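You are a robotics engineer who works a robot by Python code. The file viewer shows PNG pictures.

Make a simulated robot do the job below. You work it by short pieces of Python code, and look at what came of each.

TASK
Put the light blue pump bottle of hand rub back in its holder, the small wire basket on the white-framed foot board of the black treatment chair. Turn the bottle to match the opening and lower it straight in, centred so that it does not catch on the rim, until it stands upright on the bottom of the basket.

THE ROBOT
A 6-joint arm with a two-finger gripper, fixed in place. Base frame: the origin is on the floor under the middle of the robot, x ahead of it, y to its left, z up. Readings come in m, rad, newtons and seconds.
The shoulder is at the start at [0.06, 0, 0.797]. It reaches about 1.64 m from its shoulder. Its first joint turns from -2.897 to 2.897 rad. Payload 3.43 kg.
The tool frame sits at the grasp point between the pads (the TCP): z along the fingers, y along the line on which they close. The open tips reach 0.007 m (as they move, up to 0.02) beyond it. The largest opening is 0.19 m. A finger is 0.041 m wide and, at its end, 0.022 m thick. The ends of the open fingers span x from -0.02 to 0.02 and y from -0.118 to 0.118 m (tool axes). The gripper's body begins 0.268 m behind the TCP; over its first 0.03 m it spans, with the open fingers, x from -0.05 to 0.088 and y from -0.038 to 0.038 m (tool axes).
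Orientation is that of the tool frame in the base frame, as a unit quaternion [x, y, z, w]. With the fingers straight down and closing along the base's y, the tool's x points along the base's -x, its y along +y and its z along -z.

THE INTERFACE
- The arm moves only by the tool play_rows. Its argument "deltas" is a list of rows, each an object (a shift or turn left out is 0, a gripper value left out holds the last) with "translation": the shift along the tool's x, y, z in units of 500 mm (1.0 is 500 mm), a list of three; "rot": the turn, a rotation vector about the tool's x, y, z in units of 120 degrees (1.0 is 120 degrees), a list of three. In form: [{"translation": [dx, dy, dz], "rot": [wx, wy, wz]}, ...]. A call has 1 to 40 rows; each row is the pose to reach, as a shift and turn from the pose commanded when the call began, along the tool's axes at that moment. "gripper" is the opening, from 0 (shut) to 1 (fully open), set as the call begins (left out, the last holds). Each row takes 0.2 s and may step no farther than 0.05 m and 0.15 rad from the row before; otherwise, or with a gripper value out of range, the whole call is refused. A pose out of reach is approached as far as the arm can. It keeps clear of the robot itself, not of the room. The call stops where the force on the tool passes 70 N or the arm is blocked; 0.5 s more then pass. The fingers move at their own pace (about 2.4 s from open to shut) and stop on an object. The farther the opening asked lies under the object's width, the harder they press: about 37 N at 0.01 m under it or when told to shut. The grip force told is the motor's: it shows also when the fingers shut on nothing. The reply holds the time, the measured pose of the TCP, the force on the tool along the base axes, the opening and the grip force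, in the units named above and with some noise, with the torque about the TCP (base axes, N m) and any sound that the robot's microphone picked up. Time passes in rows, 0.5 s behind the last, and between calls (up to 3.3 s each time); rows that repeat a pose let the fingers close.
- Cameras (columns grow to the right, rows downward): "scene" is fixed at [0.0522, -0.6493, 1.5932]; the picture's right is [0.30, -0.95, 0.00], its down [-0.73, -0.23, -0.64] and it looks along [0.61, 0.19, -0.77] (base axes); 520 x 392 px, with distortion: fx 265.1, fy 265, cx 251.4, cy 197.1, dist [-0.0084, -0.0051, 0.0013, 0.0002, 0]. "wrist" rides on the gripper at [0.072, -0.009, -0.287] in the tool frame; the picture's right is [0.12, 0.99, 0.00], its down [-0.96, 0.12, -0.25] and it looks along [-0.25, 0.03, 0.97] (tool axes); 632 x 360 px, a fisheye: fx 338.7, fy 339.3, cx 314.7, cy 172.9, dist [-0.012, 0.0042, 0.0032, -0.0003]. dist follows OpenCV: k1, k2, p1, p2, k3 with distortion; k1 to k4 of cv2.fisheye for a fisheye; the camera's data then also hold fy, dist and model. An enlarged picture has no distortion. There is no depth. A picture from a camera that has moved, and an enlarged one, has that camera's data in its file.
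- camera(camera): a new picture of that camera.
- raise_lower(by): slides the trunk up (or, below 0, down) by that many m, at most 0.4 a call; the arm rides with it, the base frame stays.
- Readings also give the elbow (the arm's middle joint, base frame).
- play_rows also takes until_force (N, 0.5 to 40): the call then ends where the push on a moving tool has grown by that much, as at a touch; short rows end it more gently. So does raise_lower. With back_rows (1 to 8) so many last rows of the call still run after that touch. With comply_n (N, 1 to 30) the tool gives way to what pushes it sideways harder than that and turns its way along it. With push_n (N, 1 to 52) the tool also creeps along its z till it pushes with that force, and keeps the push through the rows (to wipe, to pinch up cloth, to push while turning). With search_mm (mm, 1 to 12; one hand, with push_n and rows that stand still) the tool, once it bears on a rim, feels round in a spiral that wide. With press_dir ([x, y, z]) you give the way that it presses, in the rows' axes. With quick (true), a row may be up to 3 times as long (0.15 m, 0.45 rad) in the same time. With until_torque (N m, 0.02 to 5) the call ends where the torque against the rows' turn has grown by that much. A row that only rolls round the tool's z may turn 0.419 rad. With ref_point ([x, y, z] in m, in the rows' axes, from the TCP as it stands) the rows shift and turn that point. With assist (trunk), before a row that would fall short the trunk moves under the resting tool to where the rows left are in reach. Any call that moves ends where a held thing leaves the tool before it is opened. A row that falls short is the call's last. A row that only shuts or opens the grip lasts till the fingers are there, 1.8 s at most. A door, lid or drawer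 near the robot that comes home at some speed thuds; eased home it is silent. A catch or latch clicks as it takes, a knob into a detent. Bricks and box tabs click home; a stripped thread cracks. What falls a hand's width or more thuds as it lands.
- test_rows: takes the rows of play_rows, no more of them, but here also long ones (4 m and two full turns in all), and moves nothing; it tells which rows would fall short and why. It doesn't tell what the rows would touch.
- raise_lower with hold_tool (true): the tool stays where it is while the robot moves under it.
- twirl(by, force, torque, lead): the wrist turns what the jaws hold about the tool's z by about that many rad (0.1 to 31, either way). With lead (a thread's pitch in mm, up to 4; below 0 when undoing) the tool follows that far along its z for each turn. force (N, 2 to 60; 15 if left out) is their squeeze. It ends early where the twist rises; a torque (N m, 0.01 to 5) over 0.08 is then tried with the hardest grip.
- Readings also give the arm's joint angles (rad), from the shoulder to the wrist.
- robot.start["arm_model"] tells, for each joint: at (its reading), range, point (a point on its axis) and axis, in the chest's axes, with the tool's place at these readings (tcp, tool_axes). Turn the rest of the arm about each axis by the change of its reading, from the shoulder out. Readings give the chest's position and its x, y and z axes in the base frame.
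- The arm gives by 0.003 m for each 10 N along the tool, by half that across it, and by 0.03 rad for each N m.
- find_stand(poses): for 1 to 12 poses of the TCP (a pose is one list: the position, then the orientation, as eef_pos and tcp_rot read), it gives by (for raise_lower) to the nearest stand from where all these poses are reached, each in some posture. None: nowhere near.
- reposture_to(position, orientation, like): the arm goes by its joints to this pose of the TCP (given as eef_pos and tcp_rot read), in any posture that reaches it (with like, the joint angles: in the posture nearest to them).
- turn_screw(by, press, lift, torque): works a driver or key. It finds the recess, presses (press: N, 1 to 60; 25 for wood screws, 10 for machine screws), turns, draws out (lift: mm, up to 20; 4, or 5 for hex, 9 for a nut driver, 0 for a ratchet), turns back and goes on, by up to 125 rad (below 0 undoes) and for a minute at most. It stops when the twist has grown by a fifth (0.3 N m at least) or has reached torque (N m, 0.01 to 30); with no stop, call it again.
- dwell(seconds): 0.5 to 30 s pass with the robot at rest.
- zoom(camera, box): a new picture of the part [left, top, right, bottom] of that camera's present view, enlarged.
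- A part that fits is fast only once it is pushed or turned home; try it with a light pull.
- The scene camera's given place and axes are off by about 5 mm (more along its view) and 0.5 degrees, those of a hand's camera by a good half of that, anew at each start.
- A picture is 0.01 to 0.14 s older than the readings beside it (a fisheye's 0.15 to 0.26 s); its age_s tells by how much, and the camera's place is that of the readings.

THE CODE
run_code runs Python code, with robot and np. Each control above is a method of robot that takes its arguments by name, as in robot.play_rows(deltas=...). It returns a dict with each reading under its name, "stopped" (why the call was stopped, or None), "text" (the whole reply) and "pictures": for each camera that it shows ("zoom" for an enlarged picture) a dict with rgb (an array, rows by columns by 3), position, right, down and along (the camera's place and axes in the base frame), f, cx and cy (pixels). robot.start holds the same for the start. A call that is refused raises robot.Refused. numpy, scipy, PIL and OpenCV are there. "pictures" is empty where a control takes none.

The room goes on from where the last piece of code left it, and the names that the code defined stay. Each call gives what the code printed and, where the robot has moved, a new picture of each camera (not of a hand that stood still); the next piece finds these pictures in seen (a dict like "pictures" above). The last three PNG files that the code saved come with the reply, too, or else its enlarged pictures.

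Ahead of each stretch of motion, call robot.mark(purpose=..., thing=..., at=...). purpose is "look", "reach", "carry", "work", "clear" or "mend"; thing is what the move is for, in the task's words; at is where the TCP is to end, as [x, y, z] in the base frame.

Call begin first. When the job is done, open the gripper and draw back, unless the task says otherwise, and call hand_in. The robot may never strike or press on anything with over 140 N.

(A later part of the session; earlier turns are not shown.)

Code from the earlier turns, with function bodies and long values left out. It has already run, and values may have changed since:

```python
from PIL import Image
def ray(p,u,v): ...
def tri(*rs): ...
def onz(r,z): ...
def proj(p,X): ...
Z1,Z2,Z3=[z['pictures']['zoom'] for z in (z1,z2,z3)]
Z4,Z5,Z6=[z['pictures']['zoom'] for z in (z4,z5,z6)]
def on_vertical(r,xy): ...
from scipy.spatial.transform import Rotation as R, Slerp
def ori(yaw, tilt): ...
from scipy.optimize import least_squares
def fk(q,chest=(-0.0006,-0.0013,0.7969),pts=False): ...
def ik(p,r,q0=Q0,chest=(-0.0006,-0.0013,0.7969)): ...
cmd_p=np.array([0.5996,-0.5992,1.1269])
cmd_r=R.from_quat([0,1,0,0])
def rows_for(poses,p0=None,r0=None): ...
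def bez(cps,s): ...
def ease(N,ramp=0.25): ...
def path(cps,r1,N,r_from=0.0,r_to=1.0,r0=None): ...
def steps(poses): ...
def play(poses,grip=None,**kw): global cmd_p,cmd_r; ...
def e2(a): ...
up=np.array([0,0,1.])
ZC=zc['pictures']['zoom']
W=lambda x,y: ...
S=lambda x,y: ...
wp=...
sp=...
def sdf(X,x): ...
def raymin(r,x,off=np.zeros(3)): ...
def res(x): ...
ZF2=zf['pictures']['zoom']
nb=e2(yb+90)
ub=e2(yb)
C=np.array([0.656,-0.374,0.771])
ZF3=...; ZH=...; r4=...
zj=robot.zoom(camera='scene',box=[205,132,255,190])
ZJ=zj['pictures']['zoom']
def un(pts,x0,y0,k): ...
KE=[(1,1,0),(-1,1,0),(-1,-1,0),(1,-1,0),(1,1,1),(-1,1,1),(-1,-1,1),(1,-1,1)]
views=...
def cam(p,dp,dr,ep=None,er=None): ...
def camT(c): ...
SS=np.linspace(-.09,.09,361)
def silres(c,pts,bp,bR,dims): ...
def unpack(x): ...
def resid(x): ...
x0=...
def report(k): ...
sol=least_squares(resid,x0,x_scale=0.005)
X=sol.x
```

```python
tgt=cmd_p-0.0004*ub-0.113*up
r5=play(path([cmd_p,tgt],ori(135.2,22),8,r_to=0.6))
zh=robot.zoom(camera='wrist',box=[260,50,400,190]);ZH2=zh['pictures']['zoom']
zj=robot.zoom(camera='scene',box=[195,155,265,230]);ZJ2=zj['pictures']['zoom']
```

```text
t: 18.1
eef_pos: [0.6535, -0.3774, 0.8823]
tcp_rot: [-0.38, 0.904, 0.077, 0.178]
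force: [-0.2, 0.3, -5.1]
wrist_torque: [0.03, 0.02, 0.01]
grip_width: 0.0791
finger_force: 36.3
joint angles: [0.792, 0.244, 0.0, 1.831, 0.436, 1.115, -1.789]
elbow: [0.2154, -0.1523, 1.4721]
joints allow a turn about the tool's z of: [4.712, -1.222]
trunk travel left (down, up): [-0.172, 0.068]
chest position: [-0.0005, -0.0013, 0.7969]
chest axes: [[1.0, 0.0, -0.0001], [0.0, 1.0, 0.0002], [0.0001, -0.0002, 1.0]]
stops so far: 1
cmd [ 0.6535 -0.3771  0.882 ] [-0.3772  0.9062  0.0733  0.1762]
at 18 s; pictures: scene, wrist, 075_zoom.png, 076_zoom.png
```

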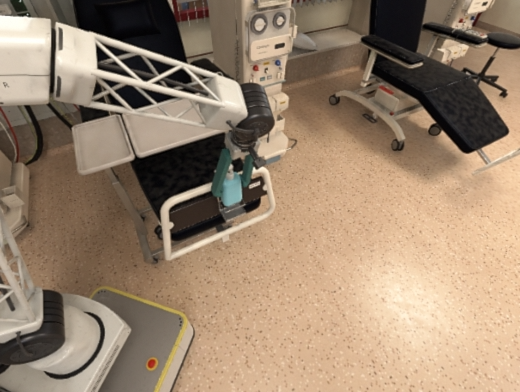

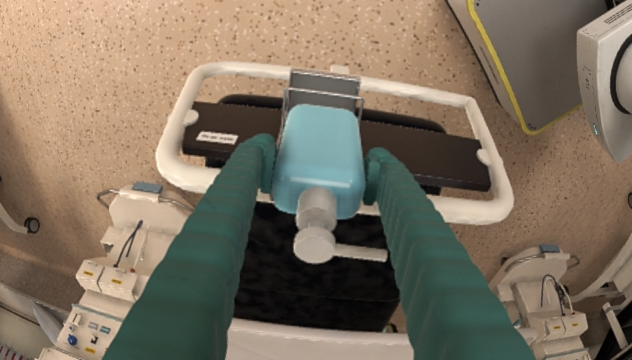

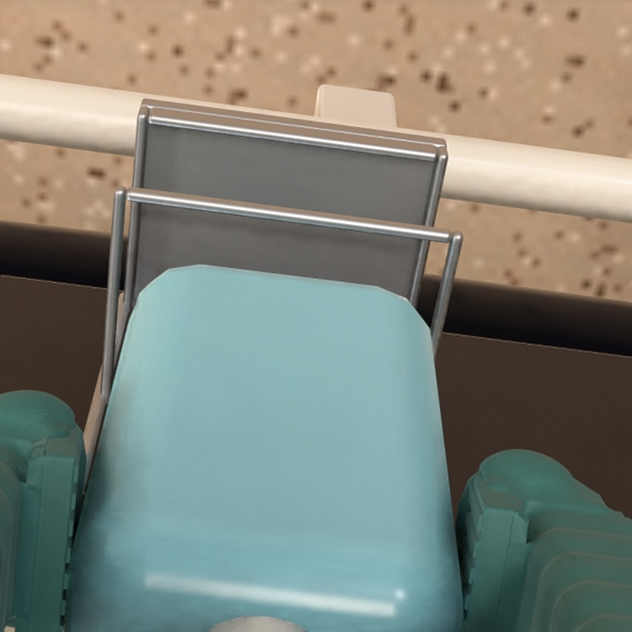

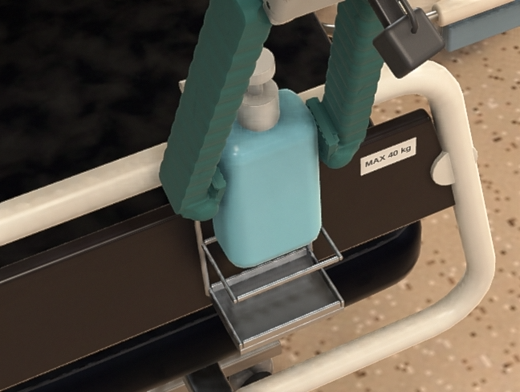

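```python
views['W5']=dict(p=ZH2,cor={(-1,1,0):(121,194),(1,1,0):(456,238),(-1,1,1):(143,118),(1,1,1):(441,156)},held=r5,
   sil=[(202,264),(290,275),(375,286),(404,299),(426,328),(171,269),(143,292),(438,400),(108,400)],p2=ZF3,sil2=views['W4']['sil2'],top2=views['W4']['top2'])
views['S5']=dict(p=ZJ2,held=r5,sil=[(214,228),(232,261),(244,268),(280,256),(310,244),(320,232),(320,180)])
sol=least_squares(resid,np.r_[X,np.zeros(6)],x_scale=0.005);X=sol.x
rel5=report('W5')
if np.abs(rel5[:2]).max()<0.002 and abs(rel5[3])<1.2:
    a=cmd_p-rel5[0]*ub-rel5[1]*nb
    depth=rel5[2]+X[27]+0.008+0.005
    print('expected seat z',cmd_p[2]-depth+0.005)
    ds=list(np.linspace(0.004,depth-0.012,15))+list(np.linspace(depth-0.010,depth,6))
    r6=play([(a-d*up,cmd_r) for d in ds],until_force=4)
    zh=robot.zoom(camera='wrist',box=[235,70,405,275])
    zj=robot.zoom(camera='scene',box=[195,160,265,230]);ZJ3=zj['pictures']['zoom']
```

```text
rms 12.863307256010984 scene [-0.0615  0.0198 -0.0926 -0.0112  0.0605  0.0244] wrist [ 0.0101  0.0073  0.0395  0.094  -0.0001  0.0049]
bottle [ 1.1671 -0.0073  0.8473] 23.589380358524586 [ 0.0295  0.0366  0.1491 -0.0354  0.1731]
basket [ 0.6214 -0.3905  0.7625] 134.11638659561436 [0.041  0.0283 0.0676]
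Traceback (most recent call last):
  File "code21", line 6, in <module>
    rel5=report('W5')
  File "code18", line 63, in report
    print('bottle base rel. basket (u,n,z,yaw,tilt u,tilt n)',rel(X),'+-',np.sqrt(np.diag(J@np.linalg.inv(sol.jac.T@sol.jac)@J.T)));return rel(X)
                                                                                            ~~~~~~~~~~~~~^^^^^^^^^^^^^^^^^^^
numpy.linalg.LinAlgError: Singular matrix
at 18 s; pictures: none, as the robot has not moved
```

```python
for k in ('p2','sil2','top2'):views['W5'].pop(k)
sol=least_squares(resid,np.r_[x0,np.zeros(6)],x_scale=0.005);X=sol.x
rel5=report('W5')
if np.sqrt(np.mean(sol.fun**2))<1.5 and np.abs(rel5[:2]).max()<0.002 and abs(rel5[3])<1.2:
    a=cmd_p-rel5[0]*ub-rel5[1]*nb
    depth=rel5[2]+X[27]+0.008+0.005
    print('expected seat z',cmd_p[2]-depth+0.005)
    ds=list(np.linspace(0.004,depth-0.012,15))+list(np.linspace(depth-0.010,depth,6))
    r6=play([(a-d*up,cmd_r) for d in ds],until_force=4)
    zh=robot.zoom(camera='wrist',box=[235,70,405,275])
    zj=robot.zoom(camera='scene',box=[195,160,265,230]);ZJ3=zj['pictures']['zoom']
```

```text
rms 0.6675922896131875 scene [ 0.0003 -0.0019  0.0066  0.0003 -0.0006  0.0037] wrist [-0.0045  0.0022 -0.0004  0.0039 -0.0037 -0.    ]
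bottle [1.1456 0.0005 0.8642] 18.69974115343997 [0.0376 0.0248 0.1351 0.0156 0.1849]
basket [ 0.6572 -0.3759  0.7726] 135.0538525093838 [0.0432 0.0304 0.0566]
bottle base rel. basket (u,n,z,yaw,tilt u,tilt n) [ 0.0013  0.0006  0.0126  0.2303 -0.371   0.393 ] +- [0.0002 0.0006 0.0011 0.3009 0.1169 0.1371]
expected seat z 0.8048196349497293
t: 22.6
eef_pos: [0.655, -0.3791, 0.8053]
tcp_rot: [-0.376, 0.906, 0.075, 0.178]
force: [0.7, -0.1, -3.9]
wrist_torque: [-0.03, 0.01, -0.01]
grip_width: 0.0791
finger_force: 36.6
joint angles: [0.791, 0.295, 0.0, 1.92, 0.471, 0.986, -1.852]
elbow: [0.2363, -0.1792, 1.458]
joints allow a turn about the tool's z of: [4.712, -1.047]
trunk travel left (down, up): [-0.172, 0.068]
chest position: [-0.0005, -0.0013, 0.7969]
chest axes: [[1.0, 0.0, -0.0001], [0.0, 1.0, 0.0002], [0.0001, -0.0002, 1.0]]
stops so far: 1
stopped in row 20: the force on the tool changed by as much as was asked; the commanded pose now lies on the row's line, as far along as the tool got
cmd [ 0.655  -0.3791  0.8053] [-0.3761  0.9062  0.075   0.178 ]
at 23 s; pictures: scene, wrist, 079_zoom.png, 080_zoom.png
```

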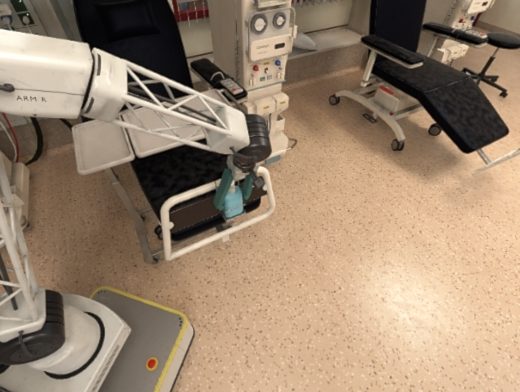

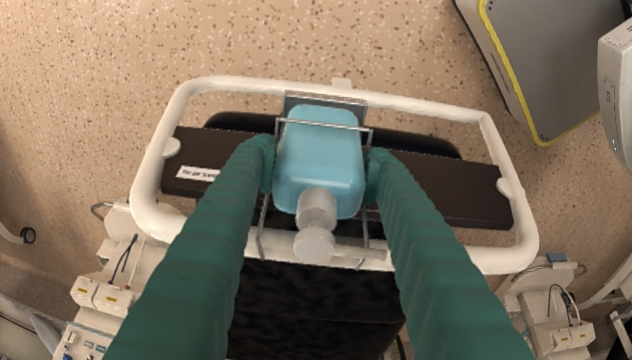

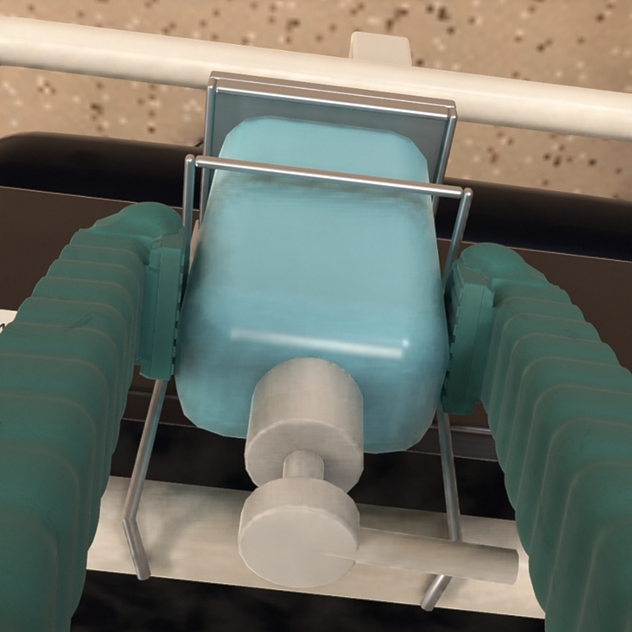

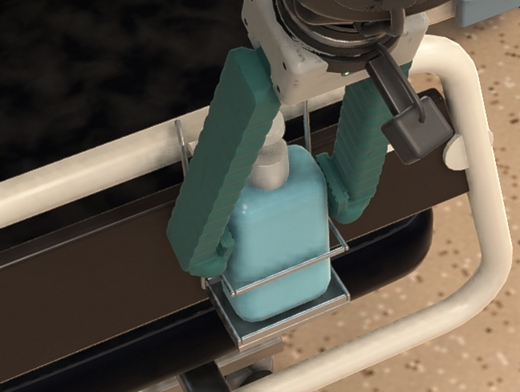

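```python
out=cmd_p-0.17*cmd_r.apply([0,0,1])
robot.mark(purpose='clear',thing='light blue pump bottle of hand rub in the wire basket',at=[float(x) for x in out])
r7=play([(cmd_p,cmd_r)],grip=0.135/0.19)
if r7['grip_width']>0.11:
    r8=play(path([cmd_p,out],cmd_r,9,),)
    zh=robot.zoom(camera='wrist',box=[260,70,390,200]);ZH4=zh['pictures']['zoom']
    zj=robot.zoom(camera='scene',box=[195,160,265,230]);ZJ4=zj['pictures']['zoom']
```

```text
t: 24.1
eef_pos: [0.655, -0.379, 0.8056]
tcp_rot: [-0.376, 0.907, 0.073, 0.177]
force: [1.0, -0.3, 0.5]
mean force: [-0.09, 0.3, -0.34]
wrist_torque: [0.02, 0.02, 0.04]
grip_width: 0.1355
finger_force: 0.1
joint angles: [0.789, 0.291, 0.0, 1.922, 0.469, 0.983, -1.848]
elbow: [0.2357, -0.181, 1.4621]
joints allow a turn about the tool's z of: [4.712, -1.047]
trunk travel left (down, up): [-0.172, 0.068]
chest position: [-0.0006, -0.0012, 0.7969]
chest axes: [[1.0, 0.0, -0.0001], [0.0, 1.0, 0.0001], [0.0001, -0.0001, 1.0]]
stops so far: 1
cmd [ 0.655  -0.3791  0.8053] [-0.3761  0.9062  0.075   0.178 ]
t: 26.3
eef_pos: [0.6102, -0.4244, 0.9637]
tcp_rot: [-0.376, 0.907, 0.072, 0.177]
force: [-0.2, -0.6, -0.3]
wrist_torque: [0.03, 0.0, -0.01]
grip_width: 0.1355
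finger_force: 0.0
joint angles: [0.881, 0.209, 0.0, 1.71, 0.401, 1.281, -1.794]
elbow: [0.1827, -0.1489, 1.48]
joints allow a turn about the tool's z of: [4.712, -1.222]
trunk travel left (down, up): [-0.172, 0.068]
chest position: [-0.0005, -0.0013, 0.7969]
chest axes: [[1.0, 0.0, -0.0001], [0.0, 1.0, 0.0002], [0.0001, -0.0002, 1.0]]
stops so far: 1
cmd [ 0.6097 -0.425   0.9626] [-0.3761  0.9062  0.075   0.178 ]
at 26 s; pictures: scene, wrist, 084_zoom.png, 085_zoom.png
```

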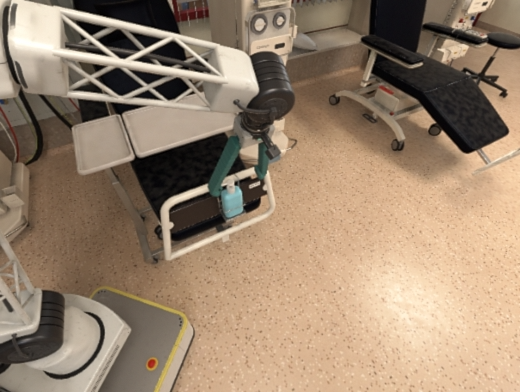

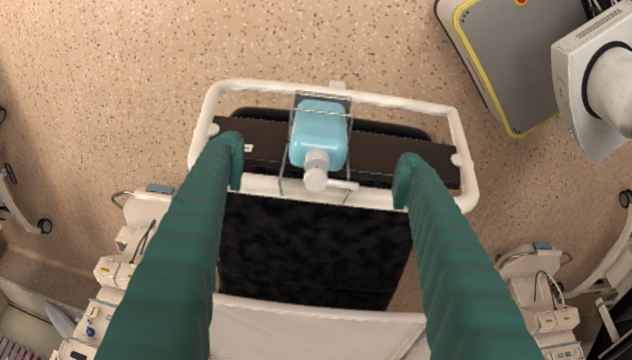

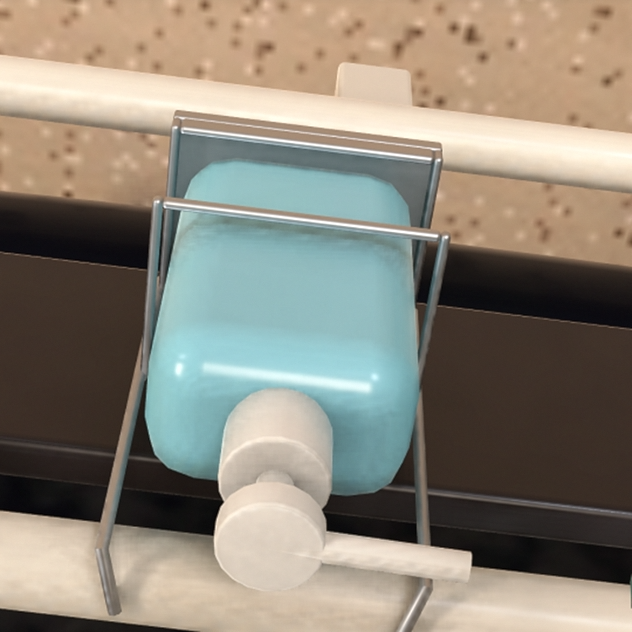

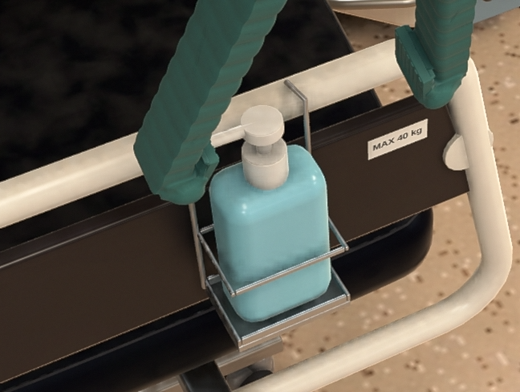

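```python
cs=cam(ZJ4,X[0:3],X[3:6]);cw=cam(ZH4,X[6:9],X[9:12])
T,e=tri(ray(cs,262,121),ray(cw,269,546));d=T-X[21:24]
print('pump top rel. basket',d@ub,d@nb,'base under low ring by',X[20]-d[2]-X[27],e)
now=robot.camera(camera='scene')['pictures']['scene']['rgb']
Image.fromarray(np.hstack([robot.start['pictures']['scene']['rgb'],now])).resize((1560,588),Image.LANCZOS).save('a.png')
```

```text
pump top rel. basket -0.0015176228188914856 -0.001403523292218881 base under low ring by 0.008536670353395434 [0.0, 0.0]
at 26 s; pictures: a.png
```

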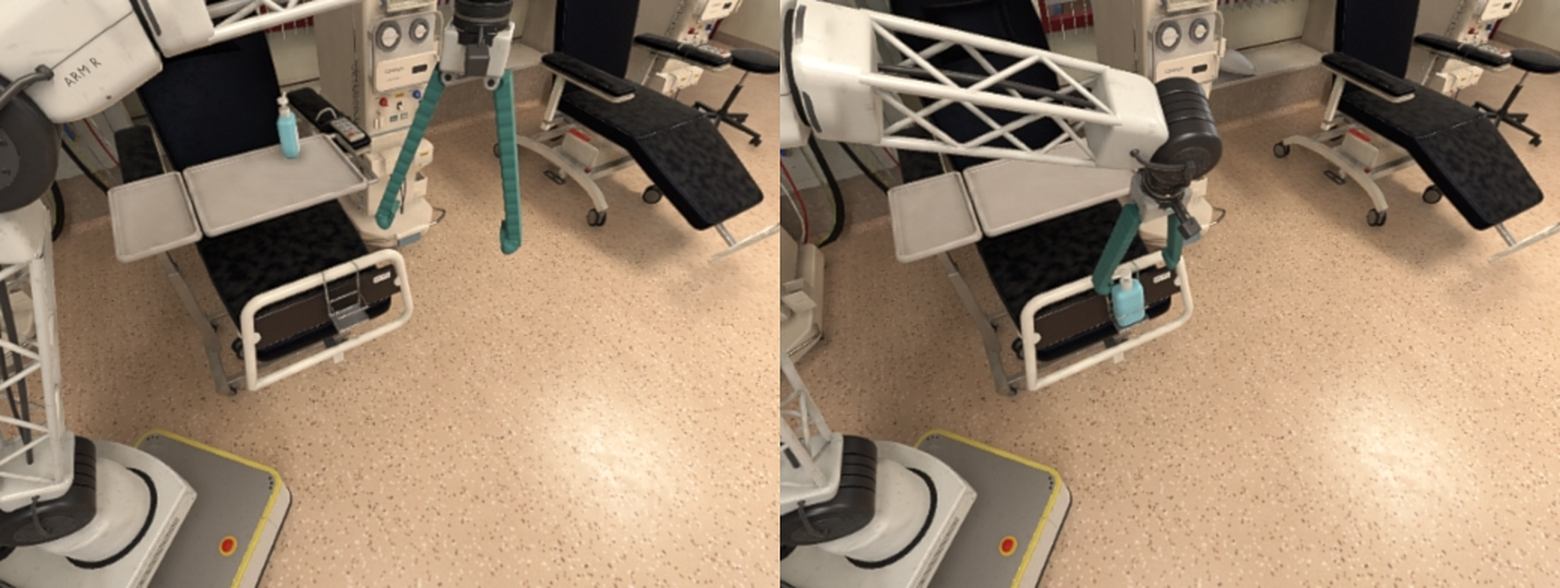

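Request:
hand_in()

```text
Handed in.
```

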